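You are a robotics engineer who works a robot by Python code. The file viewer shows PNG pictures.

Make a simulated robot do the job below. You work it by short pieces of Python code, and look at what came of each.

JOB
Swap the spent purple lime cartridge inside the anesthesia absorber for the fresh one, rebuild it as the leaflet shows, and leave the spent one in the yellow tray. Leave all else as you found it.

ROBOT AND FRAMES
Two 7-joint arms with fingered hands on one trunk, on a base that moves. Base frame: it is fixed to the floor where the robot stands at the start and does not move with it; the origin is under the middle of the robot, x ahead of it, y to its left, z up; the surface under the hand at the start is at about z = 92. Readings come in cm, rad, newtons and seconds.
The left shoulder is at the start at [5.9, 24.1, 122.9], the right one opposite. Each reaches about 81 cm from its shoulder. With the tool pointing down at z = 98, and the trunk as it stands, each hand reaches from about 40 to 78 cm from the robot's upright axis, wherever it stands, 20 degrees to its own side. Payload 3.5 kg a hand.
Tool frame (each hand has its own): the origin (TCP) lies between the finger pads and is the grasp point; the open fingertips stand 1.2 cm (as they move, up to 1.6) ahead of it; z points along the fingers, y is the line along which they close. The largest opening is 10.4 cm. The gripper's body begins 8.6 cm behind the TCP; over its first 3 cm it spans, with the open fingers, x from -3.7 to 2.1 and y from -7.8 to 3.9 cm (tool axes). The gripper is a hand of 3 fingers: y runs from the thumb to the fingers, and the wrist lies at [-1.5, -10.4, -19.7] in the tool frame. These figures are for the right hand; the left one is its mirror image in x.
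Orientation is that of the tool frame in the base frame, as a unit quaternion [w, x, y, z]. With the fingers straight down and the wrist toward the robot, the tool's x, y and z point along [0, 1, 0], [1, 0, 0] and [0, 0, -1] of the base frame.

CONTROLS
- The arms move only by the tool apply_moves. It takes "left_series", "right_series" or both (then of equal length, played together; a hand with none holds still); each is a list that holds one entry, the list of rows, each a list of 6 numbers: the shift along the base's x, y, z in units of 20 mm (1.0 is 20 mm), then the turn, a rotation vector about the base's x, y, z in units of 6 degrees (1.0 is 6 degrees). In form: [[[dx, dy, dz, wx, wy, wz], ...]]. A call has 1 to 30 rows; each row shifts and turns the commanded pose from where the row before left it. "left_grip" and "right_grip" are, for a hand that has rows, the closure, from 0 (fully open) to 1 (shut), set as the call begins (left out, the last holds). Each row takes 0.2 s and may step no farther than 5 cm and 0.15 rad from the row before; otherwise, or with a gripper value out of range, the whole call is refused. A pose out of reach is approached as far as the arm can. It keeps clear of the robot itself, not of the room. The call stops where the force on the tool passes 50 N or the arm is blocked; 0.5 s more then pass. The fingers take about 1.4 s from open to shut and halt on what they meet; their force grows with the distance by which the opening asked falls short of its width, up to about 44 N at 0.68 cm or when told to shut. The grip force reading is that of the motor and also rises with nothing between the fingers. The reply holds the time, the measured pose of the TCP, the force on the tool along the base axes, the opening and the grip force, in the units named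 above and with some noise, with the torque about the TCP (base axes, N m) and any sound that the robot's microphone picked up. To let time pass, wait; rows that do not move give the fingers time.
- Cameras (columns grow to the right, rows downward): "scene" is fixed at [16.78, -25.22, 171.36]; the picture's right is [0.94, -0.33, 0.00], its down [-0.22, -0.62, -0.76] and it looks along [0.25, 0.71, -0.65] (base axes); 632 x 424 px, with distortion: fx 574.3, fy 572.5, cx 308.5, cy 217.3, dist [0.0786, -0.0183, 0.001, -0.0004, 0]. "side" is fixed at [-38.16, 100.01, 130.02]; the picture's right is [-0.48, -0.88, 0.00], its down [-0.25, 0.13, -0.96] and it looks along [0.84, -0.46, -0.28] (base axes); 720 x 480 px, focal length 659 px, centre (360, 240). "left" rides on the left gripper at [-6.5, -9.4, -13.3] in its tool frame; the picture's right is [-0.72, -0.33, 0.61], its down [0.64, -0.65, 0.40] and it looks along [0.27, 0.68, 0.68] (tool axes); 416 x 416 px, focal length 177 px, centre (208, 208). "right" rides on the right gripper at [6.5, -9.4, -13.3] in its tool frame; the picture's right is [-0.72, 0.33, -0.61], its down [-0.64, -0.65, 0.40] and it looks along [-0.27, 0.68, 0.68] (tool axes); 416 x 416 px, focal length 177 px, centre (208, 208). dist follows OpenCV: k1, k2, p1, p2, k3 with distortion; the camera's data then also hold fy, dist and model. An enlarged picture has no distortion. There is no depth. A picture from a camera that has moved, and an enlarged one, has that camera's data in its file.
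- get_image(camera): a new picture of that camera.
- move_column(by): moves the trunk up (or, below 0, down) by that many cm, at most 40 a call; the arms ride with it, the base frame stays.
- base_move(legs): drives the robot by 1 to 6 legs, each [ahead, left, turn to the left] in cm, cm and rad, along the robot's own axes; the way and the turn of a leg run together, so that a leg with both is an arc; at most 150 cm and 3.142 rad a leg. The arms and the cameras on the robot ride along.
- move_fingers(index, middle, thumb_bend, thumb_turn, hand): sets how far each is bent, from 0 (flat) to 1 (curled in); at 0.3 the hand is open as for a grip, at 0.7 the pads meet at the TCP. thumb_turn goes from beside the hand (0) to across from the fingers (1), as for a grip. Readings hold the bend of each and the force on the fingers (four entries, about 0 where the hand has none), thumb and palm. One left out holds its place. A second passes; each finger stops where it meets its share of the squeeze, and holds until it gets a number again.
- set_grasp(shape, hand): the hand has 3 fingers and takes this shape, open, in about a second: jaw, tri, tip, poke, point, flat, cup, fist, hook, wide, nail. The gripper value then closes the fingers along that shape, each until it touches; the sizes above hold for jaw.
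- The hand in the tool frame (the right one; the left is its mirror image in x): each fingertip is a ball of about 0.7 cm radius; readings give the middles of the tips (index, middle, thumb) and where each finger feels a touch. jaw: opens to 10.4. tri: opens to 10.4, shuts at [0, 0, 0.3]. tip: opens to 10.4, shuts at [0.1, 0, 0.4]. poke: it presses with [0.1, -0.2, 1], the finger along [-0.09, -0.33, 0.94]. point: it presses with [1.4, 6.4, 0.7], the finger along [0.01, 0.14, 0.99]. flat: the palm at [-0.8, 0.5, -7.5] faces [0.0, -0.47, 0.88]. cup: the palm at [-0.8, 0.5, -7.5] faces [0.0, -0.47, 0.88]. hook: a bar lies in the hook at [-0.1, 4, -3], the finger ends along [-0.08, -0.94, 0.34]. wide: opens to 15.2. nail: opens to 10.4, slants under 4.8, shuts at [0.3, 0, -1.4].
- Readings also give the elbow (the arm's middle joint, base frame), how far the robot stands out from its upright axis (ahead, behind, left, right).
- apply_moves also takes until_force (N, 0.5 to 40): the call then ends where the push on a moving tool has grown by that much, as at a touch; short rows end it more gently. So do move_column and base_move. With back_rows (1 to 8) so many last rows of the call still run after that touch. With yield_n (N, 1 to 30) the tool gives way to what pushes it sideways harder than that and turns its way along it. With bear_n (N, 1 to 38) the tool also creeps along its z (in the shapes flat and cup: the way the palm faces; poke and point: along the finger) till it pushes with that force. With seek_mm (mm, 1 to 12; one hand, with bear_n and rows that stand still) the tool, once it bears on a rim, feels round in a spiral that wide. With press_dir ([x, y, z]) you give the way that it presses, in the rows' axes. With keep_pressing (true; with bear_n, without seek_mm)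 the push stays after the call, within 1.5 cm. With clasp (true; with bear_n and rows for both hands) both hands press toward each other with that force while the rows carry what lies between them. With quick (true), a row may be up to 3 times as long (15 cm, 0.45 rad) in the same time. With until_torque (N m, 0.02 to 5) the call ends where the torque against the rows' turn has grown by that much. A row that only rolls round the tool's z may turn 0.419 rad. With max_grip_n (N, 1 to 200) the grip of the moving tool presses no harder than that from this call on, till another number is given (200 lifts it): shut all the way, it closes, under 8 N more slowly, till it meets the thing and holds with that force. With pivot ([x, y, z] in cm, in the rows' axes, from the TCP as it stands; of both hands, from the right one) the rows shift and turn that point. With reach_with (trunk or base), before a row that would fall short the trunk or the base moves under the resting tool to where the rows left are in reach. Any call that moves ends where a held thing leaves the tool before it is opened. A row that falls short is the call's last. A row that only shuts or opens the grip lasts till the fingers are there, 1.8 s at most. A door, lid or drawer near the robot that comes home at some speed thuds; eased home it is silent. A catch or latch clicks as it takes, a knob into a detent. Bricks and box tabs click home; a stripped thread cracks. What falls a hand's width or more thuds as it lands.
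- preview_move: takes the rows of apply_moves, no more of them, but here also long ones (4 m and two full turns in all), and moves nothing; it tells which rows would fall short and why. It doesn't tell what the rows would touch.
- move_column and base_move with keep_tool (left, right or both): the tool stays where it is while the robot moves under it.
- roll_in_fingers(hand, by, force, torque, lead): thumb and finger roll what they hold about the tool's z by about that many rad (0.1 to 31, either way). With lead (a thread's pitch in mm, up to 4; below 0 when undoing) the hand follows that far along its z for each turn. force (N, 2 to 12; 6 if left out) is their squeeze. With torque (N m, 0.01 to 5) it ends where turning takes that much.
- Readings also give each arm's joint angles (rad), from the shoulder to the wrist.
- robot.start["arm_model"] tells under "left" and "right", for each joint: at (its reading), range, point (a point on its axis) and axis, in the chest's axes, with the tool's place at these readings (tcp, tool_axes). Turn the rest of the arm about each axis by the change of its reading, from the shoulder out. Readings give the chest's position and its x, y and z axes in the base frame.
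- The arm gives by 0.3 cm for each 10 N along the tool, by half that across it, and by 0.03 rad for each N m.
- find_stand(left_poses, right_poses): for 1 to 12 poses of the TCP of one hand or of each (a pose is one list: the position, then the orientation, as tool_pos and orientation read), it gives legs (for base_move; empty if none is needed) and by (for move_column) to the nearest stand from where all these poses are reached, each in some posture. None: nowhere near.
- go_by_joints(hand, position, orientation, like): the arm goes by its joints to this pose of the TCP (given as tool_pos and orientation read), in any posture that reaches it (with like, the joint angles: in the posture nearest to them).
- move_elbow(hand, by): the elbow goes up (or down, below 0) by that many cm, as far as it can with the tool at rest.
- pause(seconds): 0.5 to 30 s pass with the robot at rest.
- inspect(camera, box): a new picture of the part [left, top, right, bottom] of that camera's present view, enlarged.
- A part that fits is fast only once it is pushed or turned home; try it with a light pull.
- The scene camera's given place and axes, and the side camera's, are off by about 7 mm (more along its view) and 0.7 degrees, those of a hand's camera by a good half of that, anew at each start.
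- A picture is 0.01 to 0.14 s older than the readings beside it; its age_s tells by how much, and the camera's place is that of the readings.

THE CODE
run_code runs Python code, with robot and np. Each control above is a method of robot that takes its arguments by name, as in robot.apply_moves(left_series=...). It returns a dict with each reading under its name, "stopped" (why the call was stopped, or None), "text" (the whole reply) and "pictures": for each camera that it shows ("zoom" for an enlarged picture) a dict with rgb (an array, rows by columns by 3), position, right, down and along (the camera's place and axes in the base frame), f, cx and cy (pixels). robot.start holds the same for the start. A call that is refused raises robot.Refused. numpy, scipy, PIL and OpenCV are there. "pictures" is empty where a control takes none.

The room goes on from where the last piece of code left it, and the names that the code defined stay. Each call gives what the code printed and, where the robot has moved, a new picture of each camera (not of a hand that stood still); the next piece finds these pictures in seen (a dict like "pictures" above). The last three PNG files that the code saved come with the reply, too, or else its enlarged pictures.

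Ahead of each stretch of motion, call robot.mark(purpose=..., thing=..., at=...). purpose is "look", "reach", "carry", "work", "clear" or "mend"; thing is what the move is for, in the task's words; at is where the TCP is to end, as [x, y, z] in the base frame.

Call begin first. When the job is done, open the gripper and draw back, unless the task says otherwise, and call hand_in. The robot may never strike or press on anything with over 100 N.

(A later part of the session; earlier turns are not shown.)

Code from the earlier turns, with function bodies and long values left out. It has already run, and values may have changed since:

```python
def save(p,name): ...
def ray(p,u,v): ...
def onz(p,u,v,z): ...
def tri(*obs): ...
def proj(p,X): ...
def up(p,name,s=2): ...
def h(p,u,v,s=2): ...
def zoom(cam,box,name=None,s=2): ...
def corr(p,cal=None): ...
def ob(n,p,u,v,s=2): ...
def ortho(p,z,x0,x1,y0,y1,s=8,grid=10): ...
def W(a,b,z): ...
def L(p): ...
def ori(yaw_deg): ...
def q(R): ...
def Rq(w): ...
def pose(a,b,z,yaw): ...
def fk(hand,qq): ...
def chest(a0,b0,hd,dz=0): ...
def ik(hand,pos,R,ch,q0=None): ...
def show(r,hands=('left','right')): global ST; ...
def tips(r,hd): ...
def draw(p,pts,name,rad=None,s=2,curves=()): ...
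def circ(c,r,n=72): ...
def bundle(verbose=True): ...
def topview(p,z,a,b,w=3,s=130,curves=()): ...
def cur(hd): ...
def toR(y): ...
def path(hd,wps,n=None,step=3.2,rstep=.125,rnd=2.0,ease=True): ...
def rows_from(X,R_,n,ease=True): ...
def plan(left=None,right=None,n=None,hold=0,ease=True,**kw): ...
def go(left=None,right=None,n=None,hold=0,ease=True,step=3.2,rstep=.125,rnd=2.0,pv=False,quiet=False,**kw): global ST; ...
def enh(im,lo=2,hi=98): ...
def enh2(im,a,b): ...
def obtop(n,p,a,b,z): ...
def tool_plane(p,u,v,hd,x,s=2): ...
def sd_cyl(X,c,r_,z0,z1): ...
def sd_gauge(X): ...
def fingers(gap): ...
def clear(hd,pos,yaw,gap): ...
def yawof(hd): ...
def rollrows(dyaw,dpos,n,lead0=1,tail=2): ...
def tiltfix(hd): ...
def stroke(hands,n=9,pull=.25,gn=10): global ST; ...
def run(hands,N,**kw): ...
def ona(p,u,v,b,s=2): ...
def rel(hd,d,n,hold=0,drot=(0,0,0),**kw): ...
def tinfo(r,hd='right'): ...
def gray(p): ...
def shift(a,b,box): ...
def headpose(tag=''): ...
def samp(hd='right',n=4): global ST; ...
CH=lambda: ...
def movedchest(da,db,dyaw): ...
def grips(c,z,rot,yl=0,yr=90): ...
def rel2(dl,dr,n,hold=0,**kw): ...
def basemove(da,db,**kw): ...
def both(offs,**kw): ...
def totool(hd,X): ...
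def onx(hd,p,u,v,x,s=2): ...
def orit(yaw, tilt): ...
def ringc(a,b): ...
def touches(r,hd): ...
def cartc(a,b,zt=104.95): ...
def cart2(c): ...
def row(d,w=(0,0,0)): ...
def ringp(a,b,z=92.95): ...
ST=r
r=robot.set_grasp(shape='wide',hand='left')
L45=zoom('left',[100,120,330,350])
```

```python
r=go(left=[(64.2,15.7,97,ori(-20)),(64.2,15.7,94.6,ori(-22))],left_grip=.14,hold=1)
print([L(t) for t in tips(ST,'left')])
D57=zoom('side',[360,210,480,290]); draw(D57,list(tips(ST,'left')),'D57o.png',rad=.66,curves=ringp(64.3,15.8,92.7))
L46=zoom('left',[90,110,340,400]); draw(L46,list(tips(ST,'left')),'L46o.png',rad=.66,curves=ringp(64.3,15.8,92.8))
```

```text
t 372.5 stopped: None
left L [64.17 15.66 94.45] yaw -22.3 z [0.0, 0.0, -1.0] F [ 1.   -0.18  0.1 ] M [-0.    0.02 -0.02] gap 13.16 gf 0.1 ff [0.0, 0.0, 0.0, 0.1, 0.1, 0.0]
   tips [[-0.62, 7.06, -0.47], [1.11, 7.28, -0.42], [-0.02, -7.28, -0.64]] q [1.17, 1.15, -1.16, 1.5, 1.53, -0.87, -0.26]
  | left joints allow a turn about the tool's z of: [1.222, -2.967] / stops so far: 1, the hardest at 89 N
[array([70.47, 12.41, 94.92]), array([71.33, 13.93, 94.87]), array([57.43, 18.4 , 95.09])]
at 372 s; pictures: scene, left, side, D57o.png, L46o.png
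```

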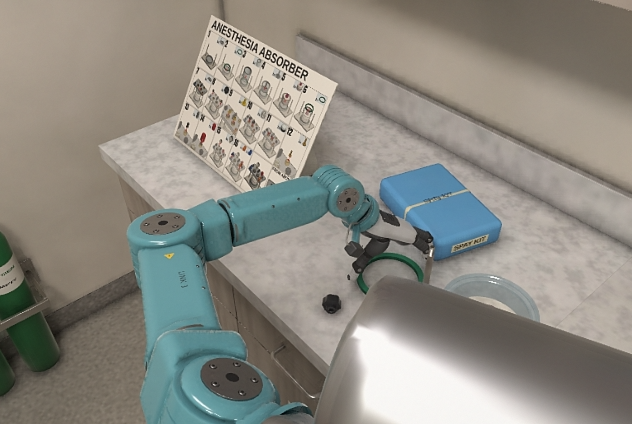

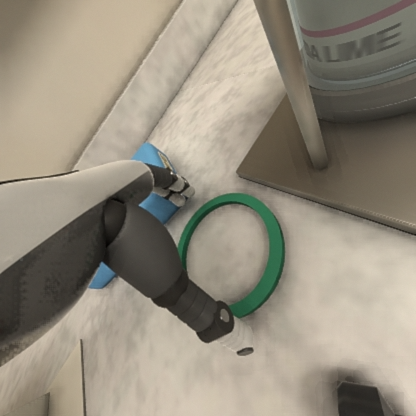

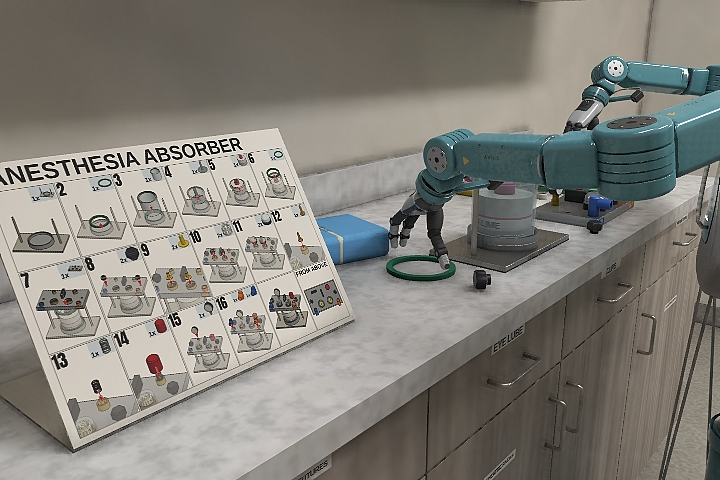

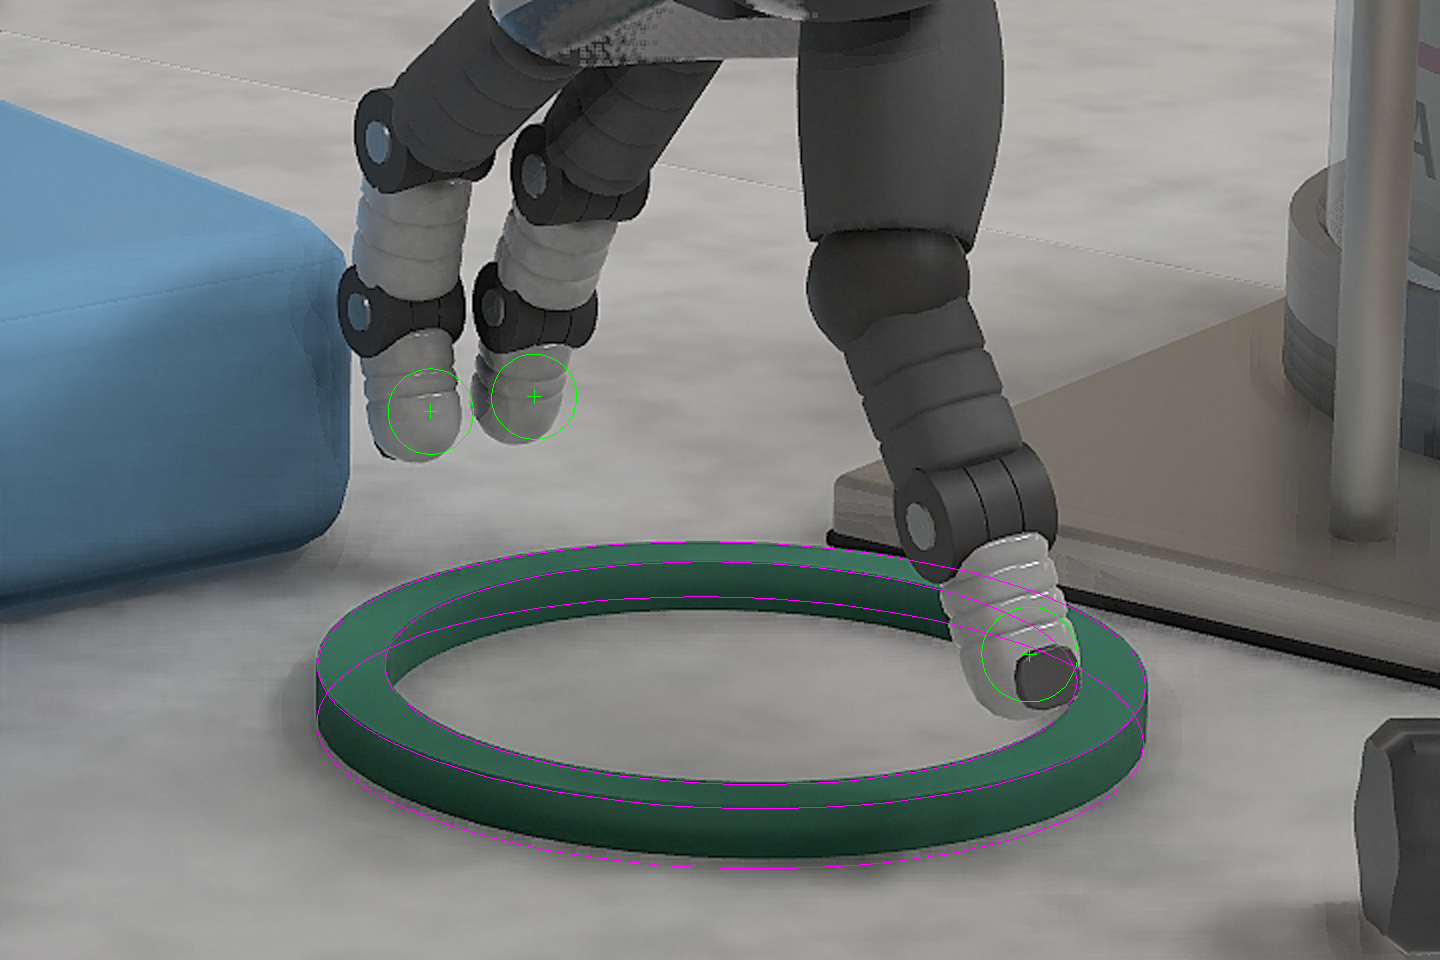

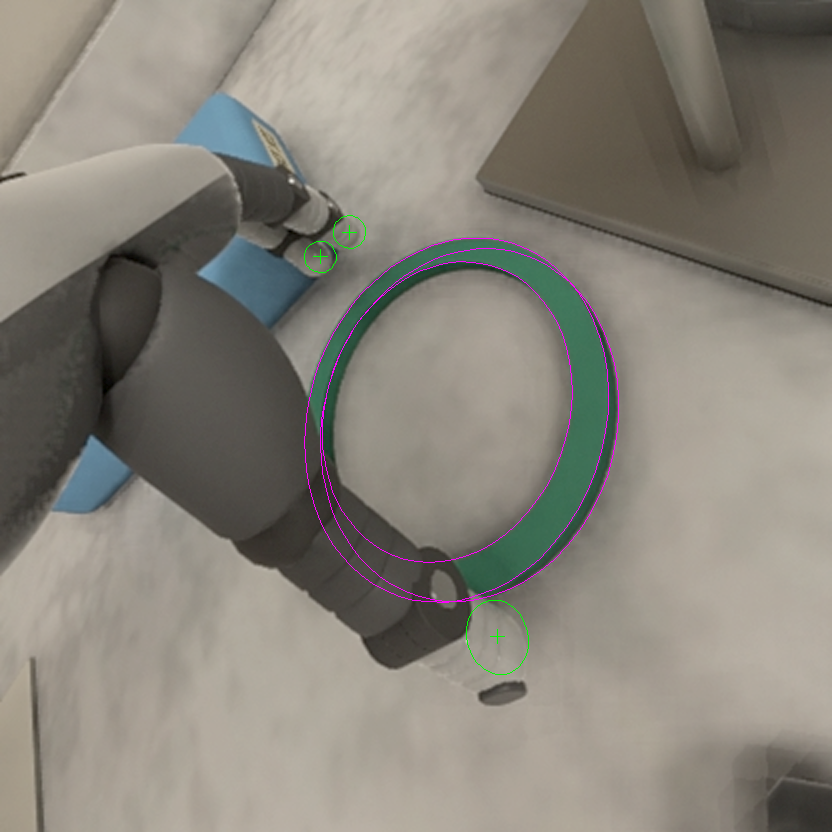

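```python
r=rel('left',(0,.07,-1.82),3,left_grip=.175)
print([L(t) for t in tips(ST,'left')])
r=rel('left',(0,0,0),1,hold=4,left_grip=1,max_grip_n=6); print(touches(r,'left')); tinfo(r,'left'); print([L(t) for t in tips(ST,'left')])
D58=zoom('side',[375,230,465,290],'D58.png')
L47=zoom('left',[140,150,320,380],'L47.png')
```

```text
t 373.6 stopped: None
left L [64.28 15.7  92.57] yaw -22.3 z [-0.002, -0.001, -1.0] F [-0.02 -0.32 -0.4 ] M [ 0.01 -0.04  0.02] gap 12.59 gf 0.1 ff [0.0, 0.0, 0.0, 0.0, 0.0, 0.1]
   tips [[-0.59, 7.02, -0.4], [1.05, 6.98, -0.31], [-0.02, -6.99, -0.43]] q [1.14, 1.14, -1.17, 1.48, 1.52, -0.83, -0.27]
  | left joints allow a turn about the tool's z of: [1.047, -2.967] / stops so far: 1, the hardest at 89 N
[array([70.56, 12.49, 92.96]), array([71.14, 14.03, 92.87]), array([57.81, 18.33, 93.01])]
t 375.3 stopped: None
left L [64.31 15.55 93.07] yaw -22.3 z [0.011, -0.006, -1.0] F [-0.07 -0.72  4.3 ] M [-0.09 -0.26 -0.02] gap 11.77 gf 6.0 ff [0.1, 5.2, 0.0, 0.1, 0.3, 0.0]
   tips [[-0.63, 6.62, -0.12], [1.1, 6.24, 0.25], [-0.02, -6.99, -0.43]] q [1.14, 1.14, -1.17, 1.48, 1.53, -0.82, -0.27]
  | left joints allow a turn about the tool's z of: [1.047, -2.967] / stops so far: 1, the hardest at 89 N
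   mean [ 1.25 -0.54  2.85]
[None, array([70.7 , 14.02, 92.16]), None]
   touch-centre [None, [-0.09, 0.24, 0.74], None]
[array([70.2 , 12.46, 93.28]), array([70.5, 14.2, 92.9]), array([57.83, 18.18, 93.41])]
at 375 s; pictures: scene, left, side, D58.png, L47.png
```

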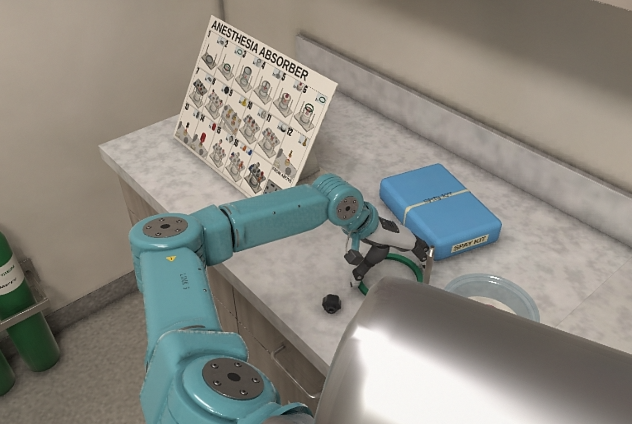

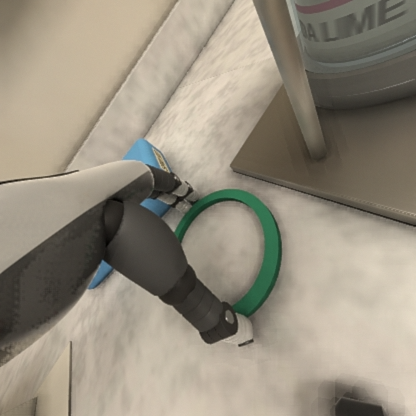

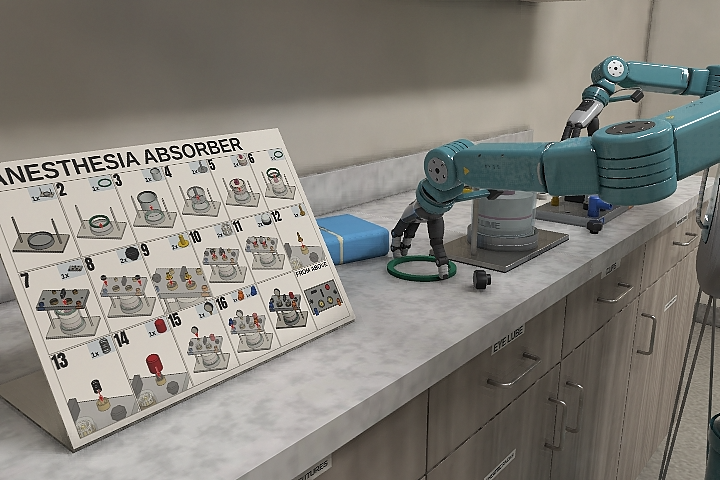

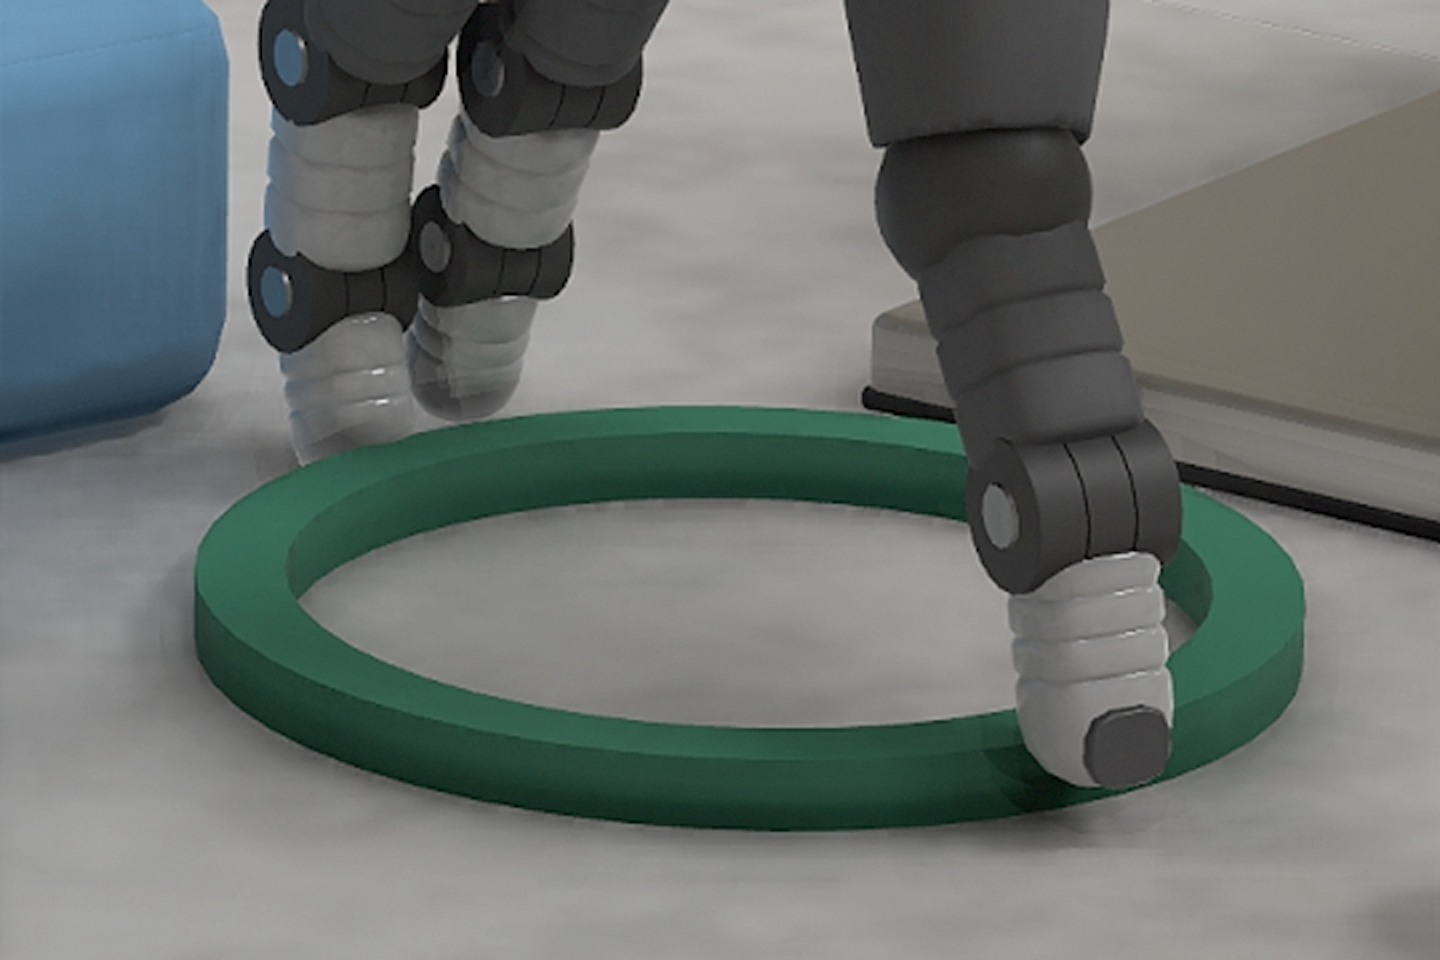

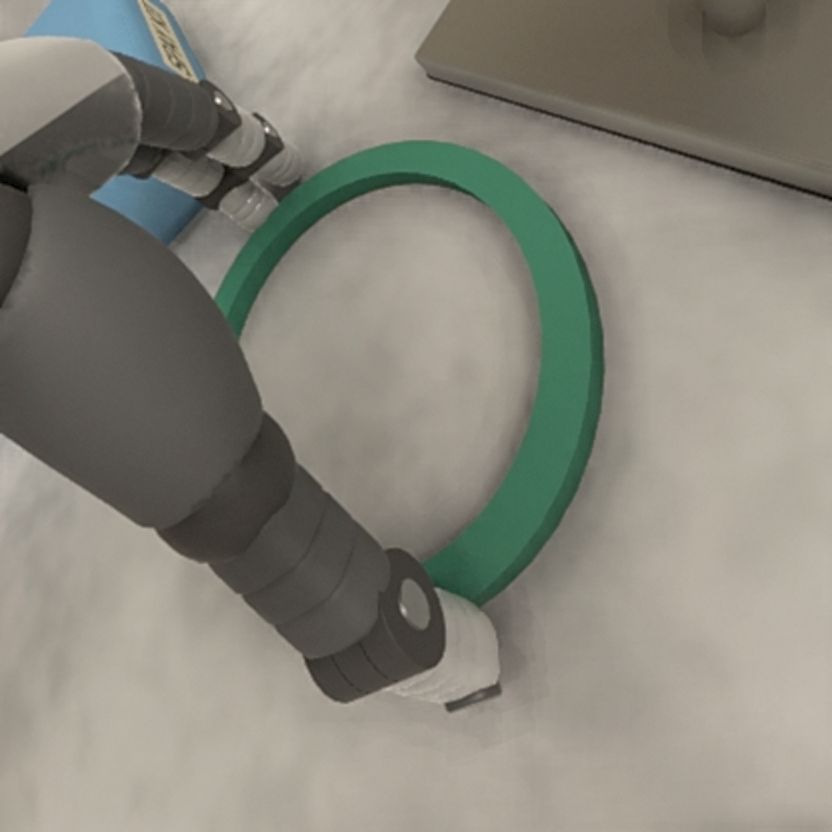

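```python
yh=np.array([np.cos(np.radians(-22.3)),np.sin(np.radians(-22.3)),0]); xh=np.array([-yh[1],yh[0],0])
r=robot.apply_moves(left_series=[[row((0,0,.1)),row(-.3*yh),row((0,0,0)),row((0,0,0))]],left_grip=.19); show(r,['left'])
print(L(r['left_mean force']),touches(r,'left')); print([L(t) for t in tips(ST,'left')])
D59=zoom('side',[375,230,465,290]); draw(D59,list(tips(ST,'left')),'D59o.png',rad=.66,curves=ringp(64.3,15.8,92.7)[:2])
L48=zoom('left',[140,150,320,380]); draw(L48,list(tips(ST,'left')),'L48o.png',rad=.66,curves=ringp(64.3,15.8,92.8)[:2])
```

```text
t 376.3 stopped: None
left L [64.03 15.79 92.78] yaw -22.3 z [-0.001, -0.003, -1.0] F [ 0.72 -0.07  0.1 ] M [ 0.05 -0.02  0.  ] gap 12.35 gf 0.0 ff [0.0, 0.0, 0.1, 0.1, 0.0, 0.1]
   tips [[-0.63, 6.72, -0.34], [1.1, 6.91, -0.15], [-0.06, -6.84, -0.42]] q [1.14, 1.15, -1.17, 1.49, 1.53, -0.83, -0.27]
  | left joints allow a turn about the tool's z of: [1.222, -2.967] / stops so far: 1, the hardest at 89 N
[-0.13  0.1   0.17] [None, None, None]
[array([70.01, 12.65, 93.12]), array([70.84, 14.18, 92.93]), array([57.68, 18.33, 93.2 ])]
at 376 s; pictures: scene, left, side, D59o.png, L48o.png
```

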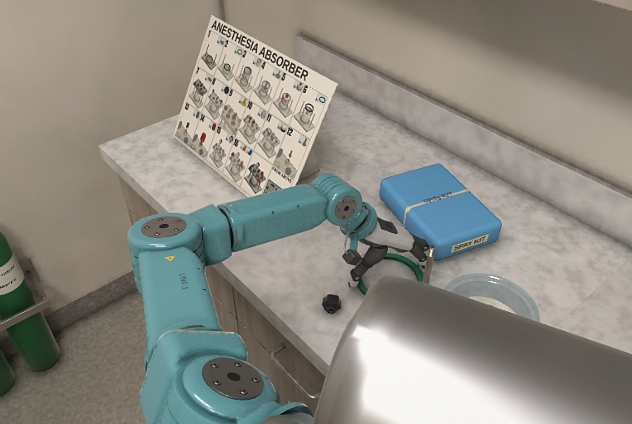

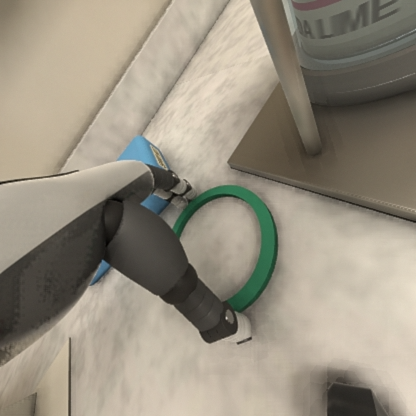

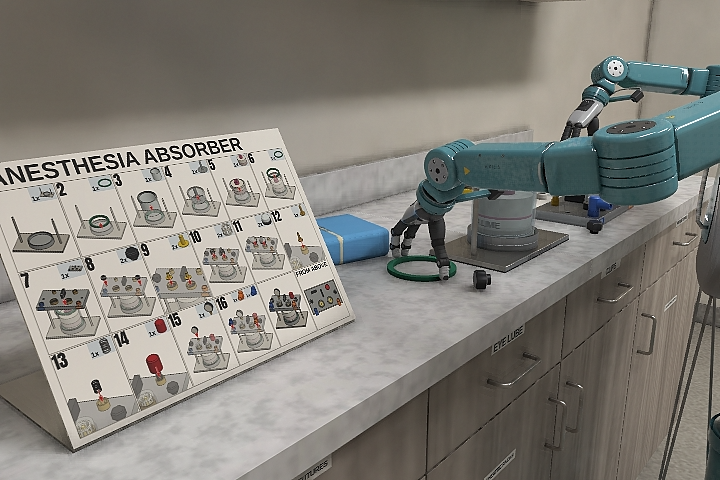

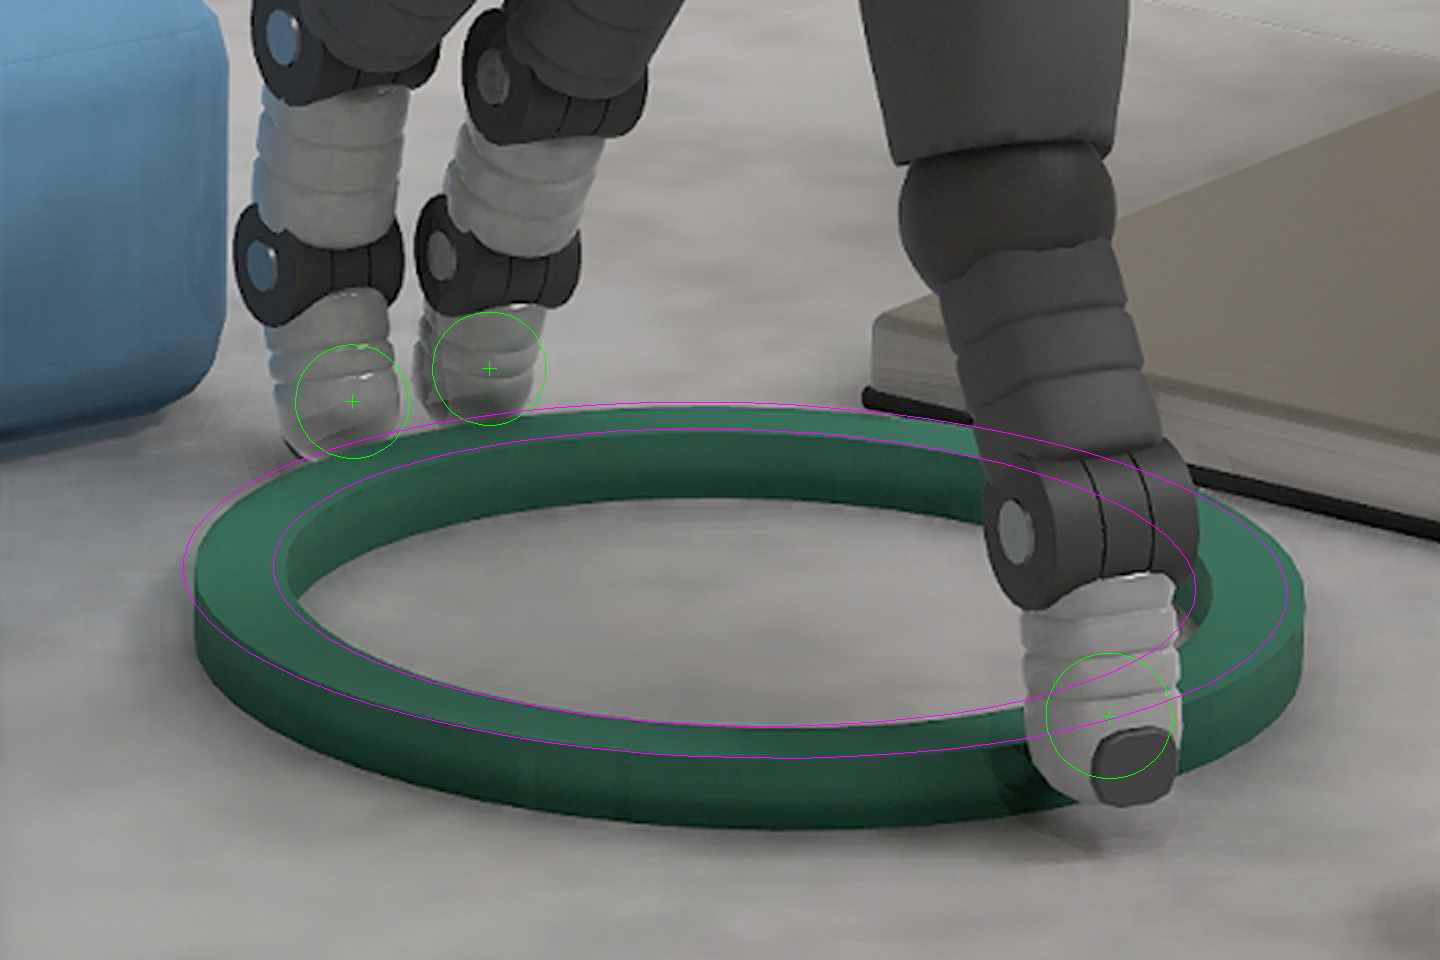

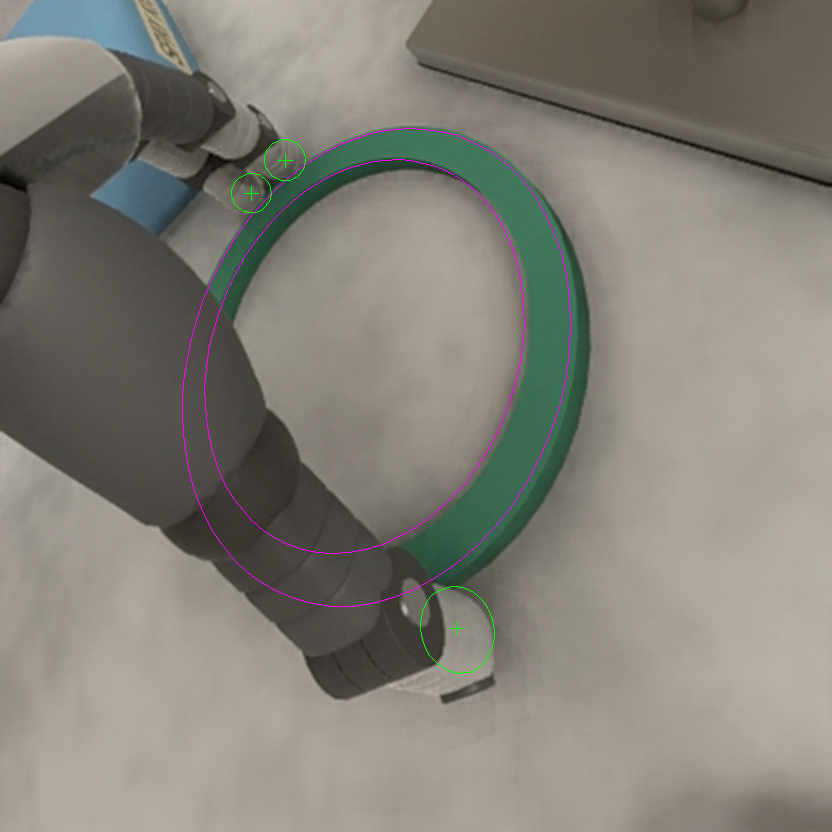

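```python
r=rel('left',(0,0,-.05),1,hold=4,left_grip=.25,max_grip_n=5); print(touches(r,'left')); tinfo(r,'left'); print([L(t) for t in tips(ST,'left')])
D60=zoom('side',[375,230,465,290],'D60.png')
L49=zoom('left',[140,150,320,380],'L49.png')
```

```text
t 377.9 stopped: None
left L [63.96 15.68 92.81] yaw -22.3 z [-0.001, -0.003, -1.0] F [0.42 0.8  3.4 ] M [-0.01  0.04 -0.06] gap 11.83 gf 4.4 ff [3.8, 2.0, 0.1, 0.0, 5.7, 0.0]
   tips [[-0.62, 6.6, -0.13], [1.1, 6.57, 0.04], [0.04, -6.59, -0.16]] q [1.14, 1.15, -1.17, 1.49, 1.53, -0.83, -0.27]
  | left joints allow a turn about the tool's z of: [1.222, -2.967] / stops so far: 1, the hardest at 89 N
   mean [0.94 0.1  1.8 ]
[array([69.44, 12.83, 92.79]), array([69.97, 14.36, 92.85]), array([58.27, 17.98, 92.8 ])]
   touch-centre [[0.07, -0.45, 0.15], [-0.03, -0.51, -0.08], [-0.07, 0.45, 0.17]]
[array([69.83, 12.59, 92.94]), array([70.46, 14.2 , 92.77]), array([57.88, 18.22, 92.97])]
at 378 s; pictures: scene, left, side, D60.png, L49.png
```

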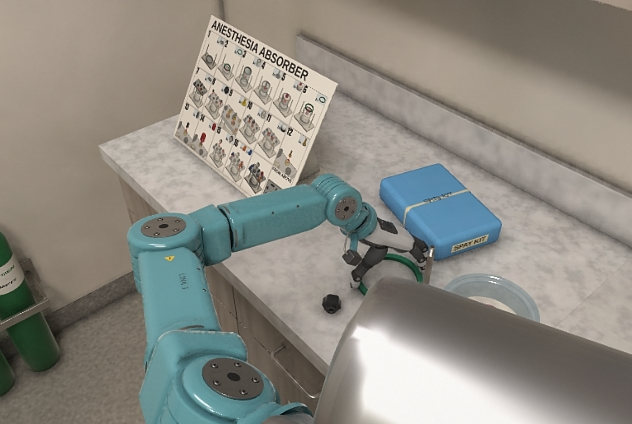

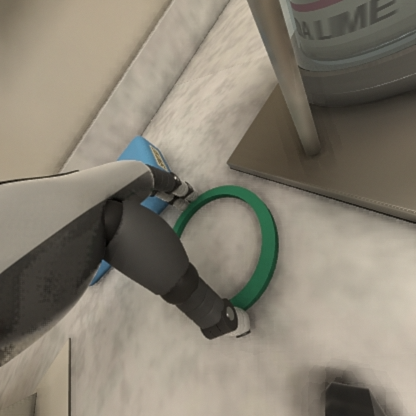

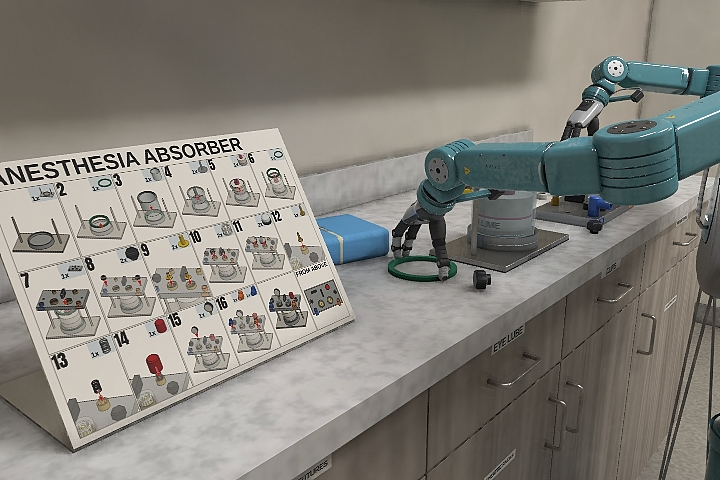

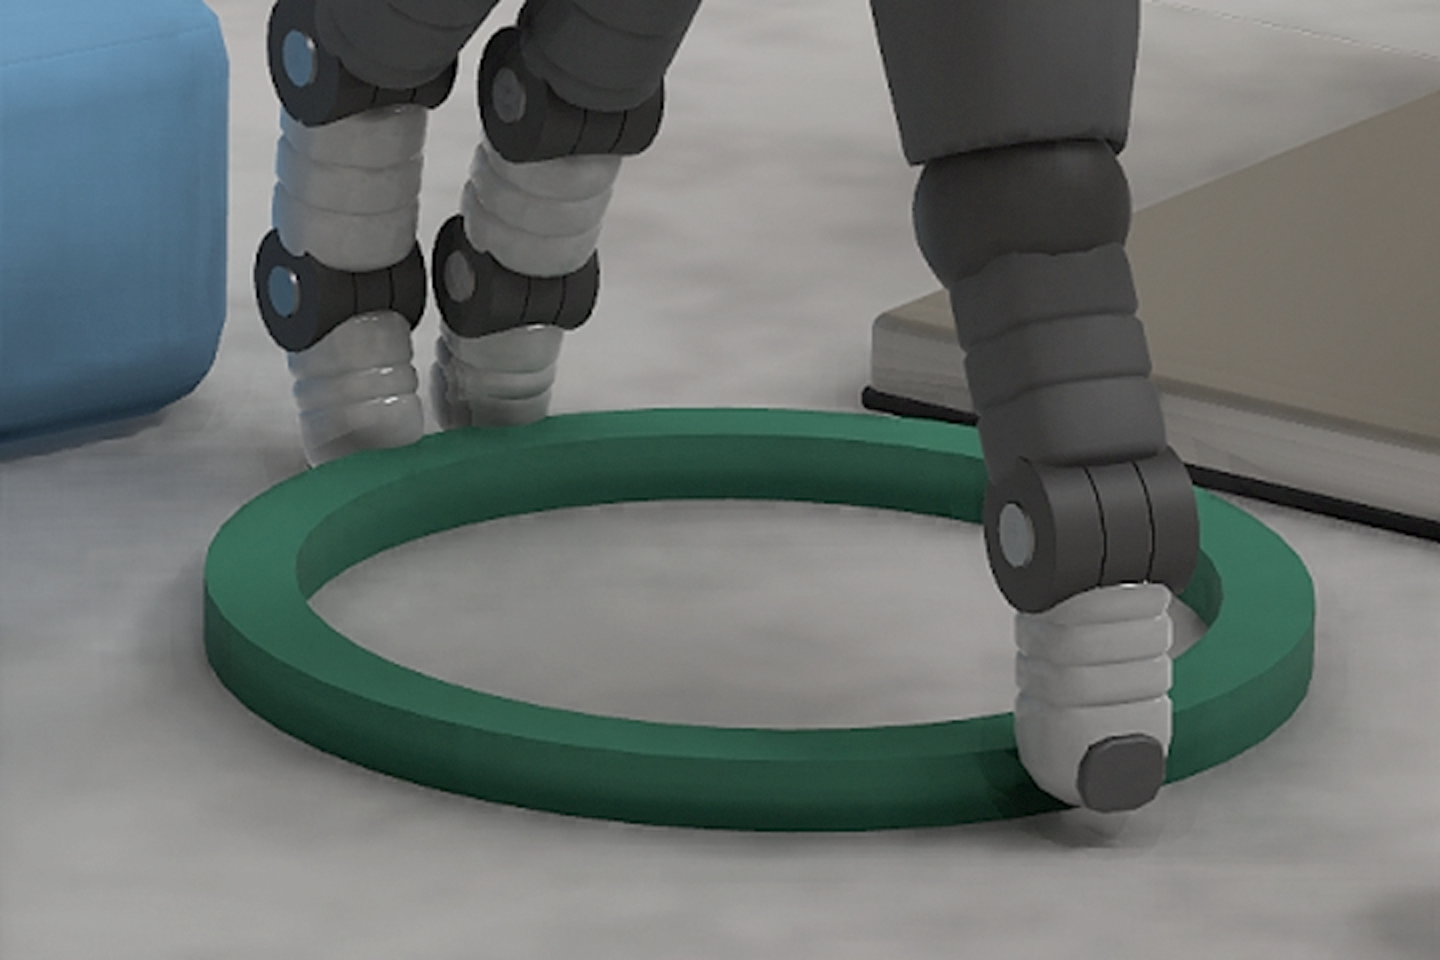

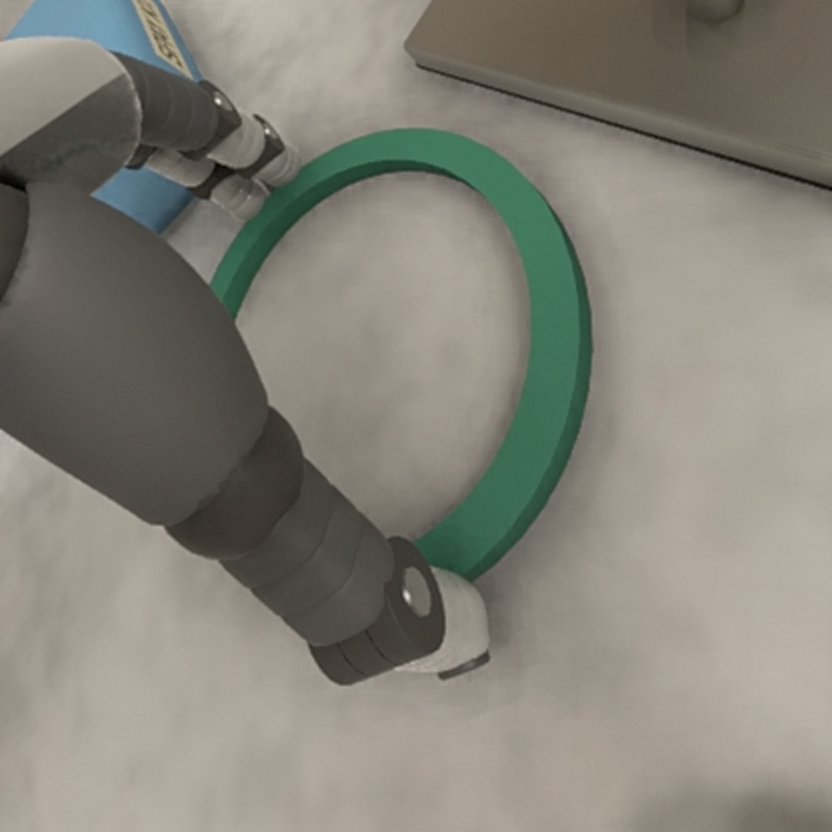

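```python
r=robot.apply_moves(left_series=[[row((0,0,0))]*4],bear_n=8); show(r,['left']); tinfo(r,'left'); print([L(t) for t in tips(ST,'left')])
GK3=cur('left')
robot.mark(purpose='carry',thing='top gasket',at=list(map(float,W(60,-5.7,106.9))))
r=robot.apply_moves(left_series=[[row((0,0,.3)),row((0,0,.5)),row((0,0,.6)),row((0,0,.4)),row((0,0,0)),row((0,0,0))]]); show(r,['left']); tinfo(r,'left'); print(L(r['left_mean force']))
Da=zoom('side',[375,225,465,285],'Da.png')
L50=zoom('left',[140,150,320,380],'L50.png')
```

```text
t 379.0 stopped: None
left L [64.04 15.77 92.79] yaw -22.3 z [0.003, -0.003, -1.0] F [-0.82  1.18  7.8 ] M [-0.07 -0.09 -0.08] gap 11.66 gf 4.8 ff [3.8, 2.1, 0.0, 0.0, 6.2, 0.0]
   tips [[-0.62, 6.6, -0.13], [1.1, 6.57, 0.04], [0.04, -6.59, -0.16]] q [1.13, 1.15, -1.16, 1.49, 1.53, -0.82, -0.27]
  | left joints allow a turn about the tool's z of: [1.222, -2.967] / stops so far: 1, the hardest at 89 N
   touch-centre [[0.08, -0.57, 0.14], [-0.2, -0.32, 0.28], [-0.06, 0.55, 0.13]]
[array([69.92, 12.7 , 92.95]), array([70.54, 14.3 , 92.78]), array([57.96, 18.31, 92.92])]
t 380.4 stopped: stopped in row 5 (left hand): the held thing left the tool; the commanded pose is now the measured one
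left L [64.06 15.71 93.87] yaw -22.3 z [-0.004, -0.002, -1.0] F [-0.26  0.43 -0.4 ] M [ 0.01  0.02 -0.02] gap 11.61 gf 0.1 ff [0.0, 0.1, 0.1, 0.0, 0.0, 0.0]
   tips [[-0.65, 6.26, -0.05], [1.19, 6.4, 0.17], [0.07, -6.39, -0.08]] q [1.15, 1.15, -1.16, 1.5, 1.52, -0.85, -0.26]
  | left joints allow a turn about the tool's z of: [1.222, -2.967] / stops so far: 1, the hardest at 89 N / stopped in row 5 (left hand): the held thing left the tool; the commanded pose is now the measured one
   touch-centre [None, None, None]
Traceback (most recent call last):
  File "code105", line 4, in <module>
    r=robot.apply_moves(left_series=[[row((0,0,.3)),row((0,0,.5)),row((0,0,.6)),row((0,0,.4)),row((0,0,0)),row((0,0,0))]]); show(r,['left']); tinfo(r,'left'); print(L(r['left_mean force']))
                                                                                                                                                                       ~^^^^^^^^^^^^^^^^^^^
KeyError: 'left_mean force'
at 380 s; pictures: scene, left, side
```

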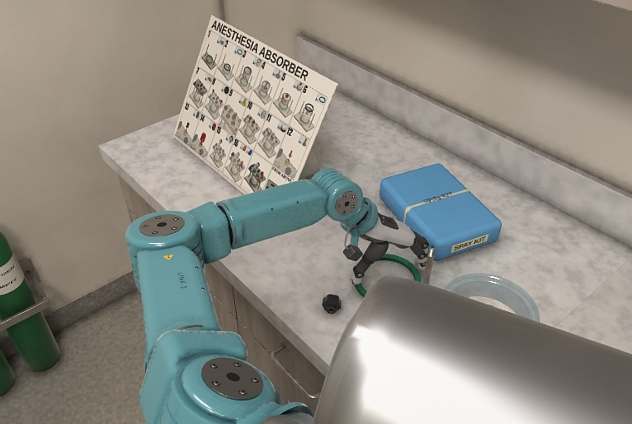

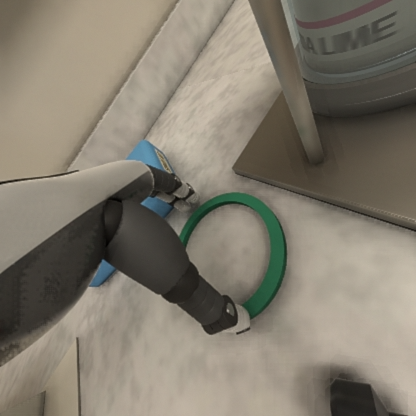

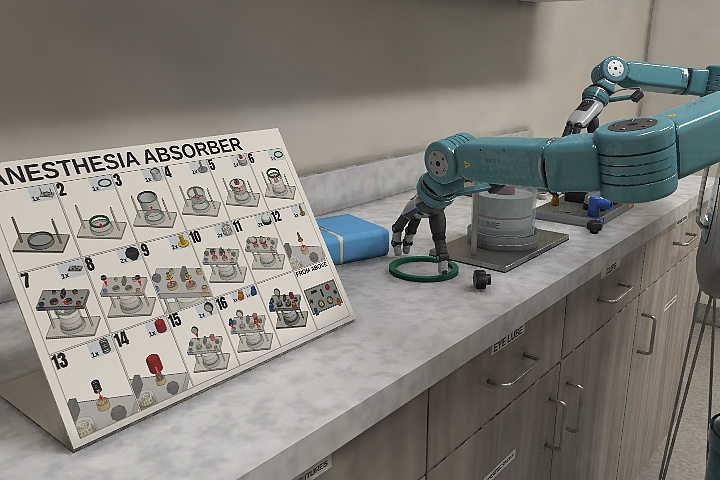

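```python
D61=zoom('side',[375,230,465,290]); draw(D61,list(tips(ST,'left')),'D61o.png',rad=.66,curves=ringp(63.9,15.65,92.7)[:2])
L51=zoom('left',[140,150,320,380]); draw(L51,list(tips(ST,'left')),'L51o.png',rad=.66,curves=ringp(63.9,15.65,92.8)[:2])
```

```text
at 380 s; pictures: D61o.png, L51o.png
```

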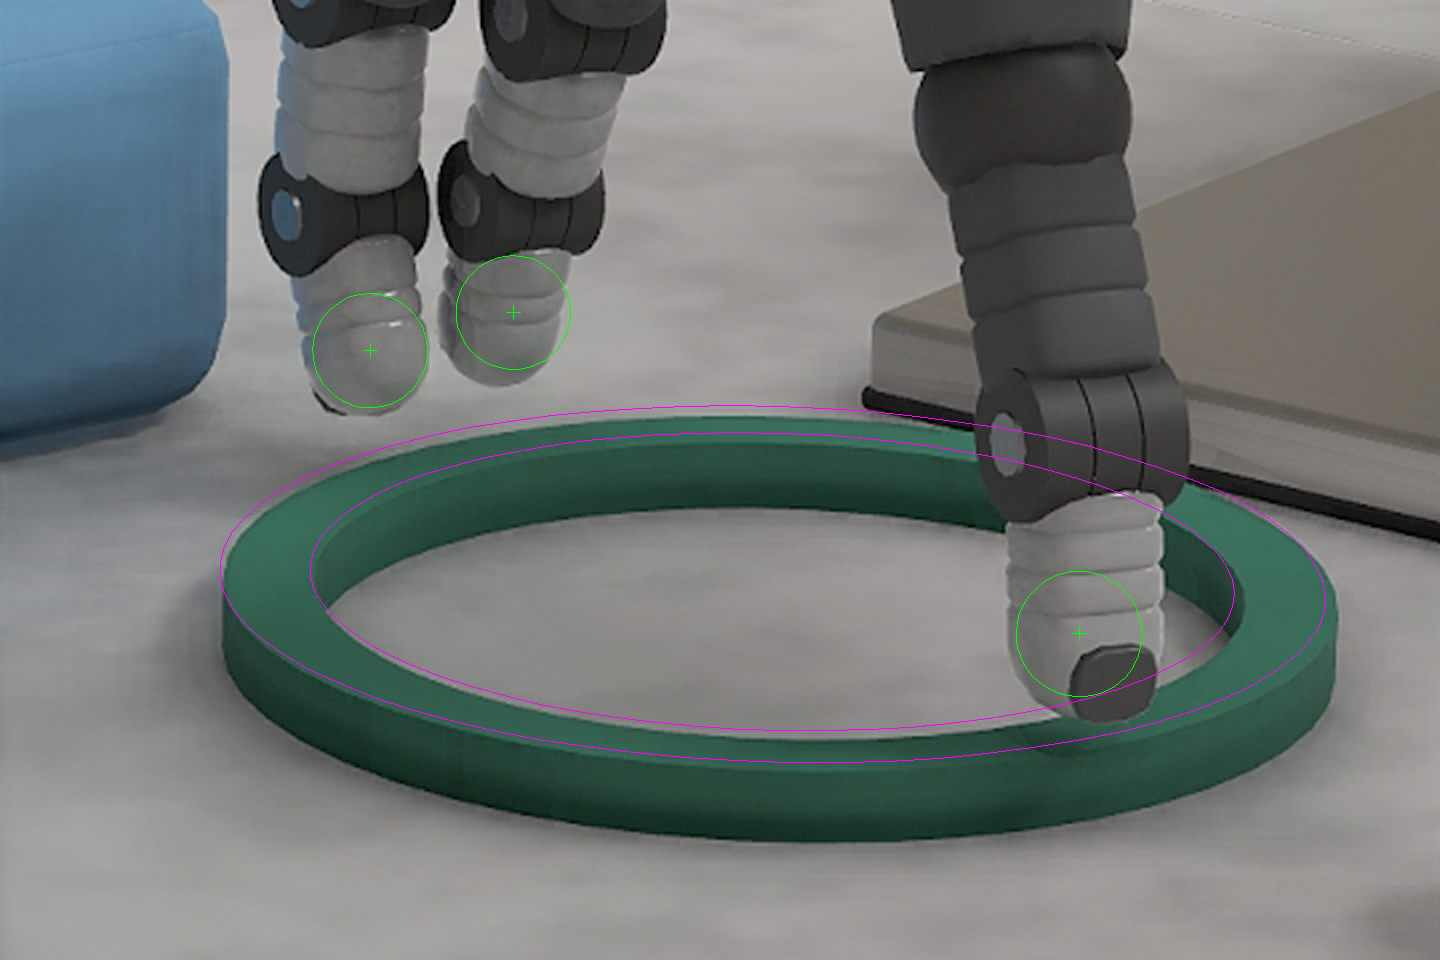

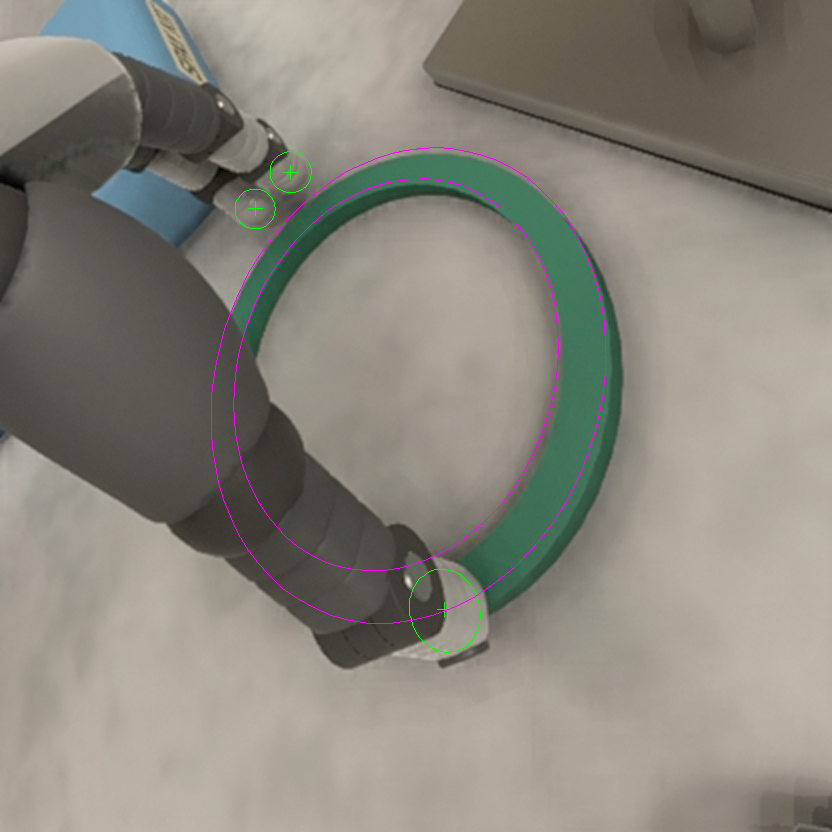

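```python
robot.mark(purpose='mend',thing='top gasket',at=list(map(float,W(63.45,15.8,92.6))))
pl,_=cur('left'); d=np.array([63.45,15.8,92.9])-pl; w=4*yh-.8*xh
r=robot.apply_moves(left_series=[[row(d*np.array([.6,.6,0]),w/2),row(d*np.array([.4,.4,.4]),w/2),row(d*np.array([0,0,.6]))]],left_grip=.18); show(r,['left']); print([L(t) for t in tips(ST,'left')])
r=robot.apply_moves(left_series=[[row((0,0,0))]*7],left_grip=.207,max_grip_n=3,bear_n=7); show(r,['left']); print(L(r['left_mean force']),touches(r,'left')); tinfo(r,'left'); print([L(t) for t in tips(ST,'left')])
D62=zoom('side',[375,230,465,290],'D62.png')
L52=zoom('left',[140,150,320,380],'L52.png')
```

```text
t 381.3 stopped: None
left L [63.51 15.93 92.92] yaw -22.2 z [0.035, 0.061, -0.998] F [ 0.39  0.17 -1.  ] M [-0.04  0.05  0.01] gap 12.36 gf 0.0 ff [0.1, 0.0, 0.0, 0.0, 0.0, 0.1]
   tips [[-0.61, 6.96, -0.36], [1.13, 6.99, -0.24], [-0.04, -7.09, -0.35]] q [1.12, 1.19, -1.18, 1.58, 1.41, -0.79, -0.18]
  | left joints allow a turn about the tool's z of: [1.396, -3.316] / stops so far: 1, the hardest at 89 N
[array([69.72, 12.71, 93.3 ]), array([70.4 , 14.32, 93.3 ]), array([56.92, 18.55, 93.2 ])]
t 383.1 stopped: None
left L [63.43 15.88 92.47] yaw -22.2 z [0.042, 0.059, -0.997] F [-1.19  0.25  6.9 ] M [-0.03 -0.07 -0.02] gap 12.04 gf 2.5 ff [2.2, 2.5, 0.0, 0.1, 4.9, 0.0]
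   tips [[-0.55, 6.74, -0.14], [1.09, 6.85, -0.06], [0.01, -6.7, -0.31]] q [1.11, 1.18, -1.18, 1.57, 1.41, -0.77, -0.19]
  | left joints allow a turn about the tool's z of: [1.396, -3.142] / stops so far: 1, the hardest at 89 N
[-0.28 -0.38  5.23] [array([68.81, 12.95, 92.7 ]), array([70.32, 13.86, 92.06]), array([57.07, 18.26, 92.26])]
   touch-centre [[-0.12, -0.65, -0.04], [-0.4, 0.28, 0.64], [-0.22, -0.09, 0.39]]
[array([69.46, 12.82, 92.68]), array([70.18, 14.3 , 92.72]), array([57.22, 18.41, 92.67])]
at 383 s; pictures: scene, left, side, D62.png, L52.png
```

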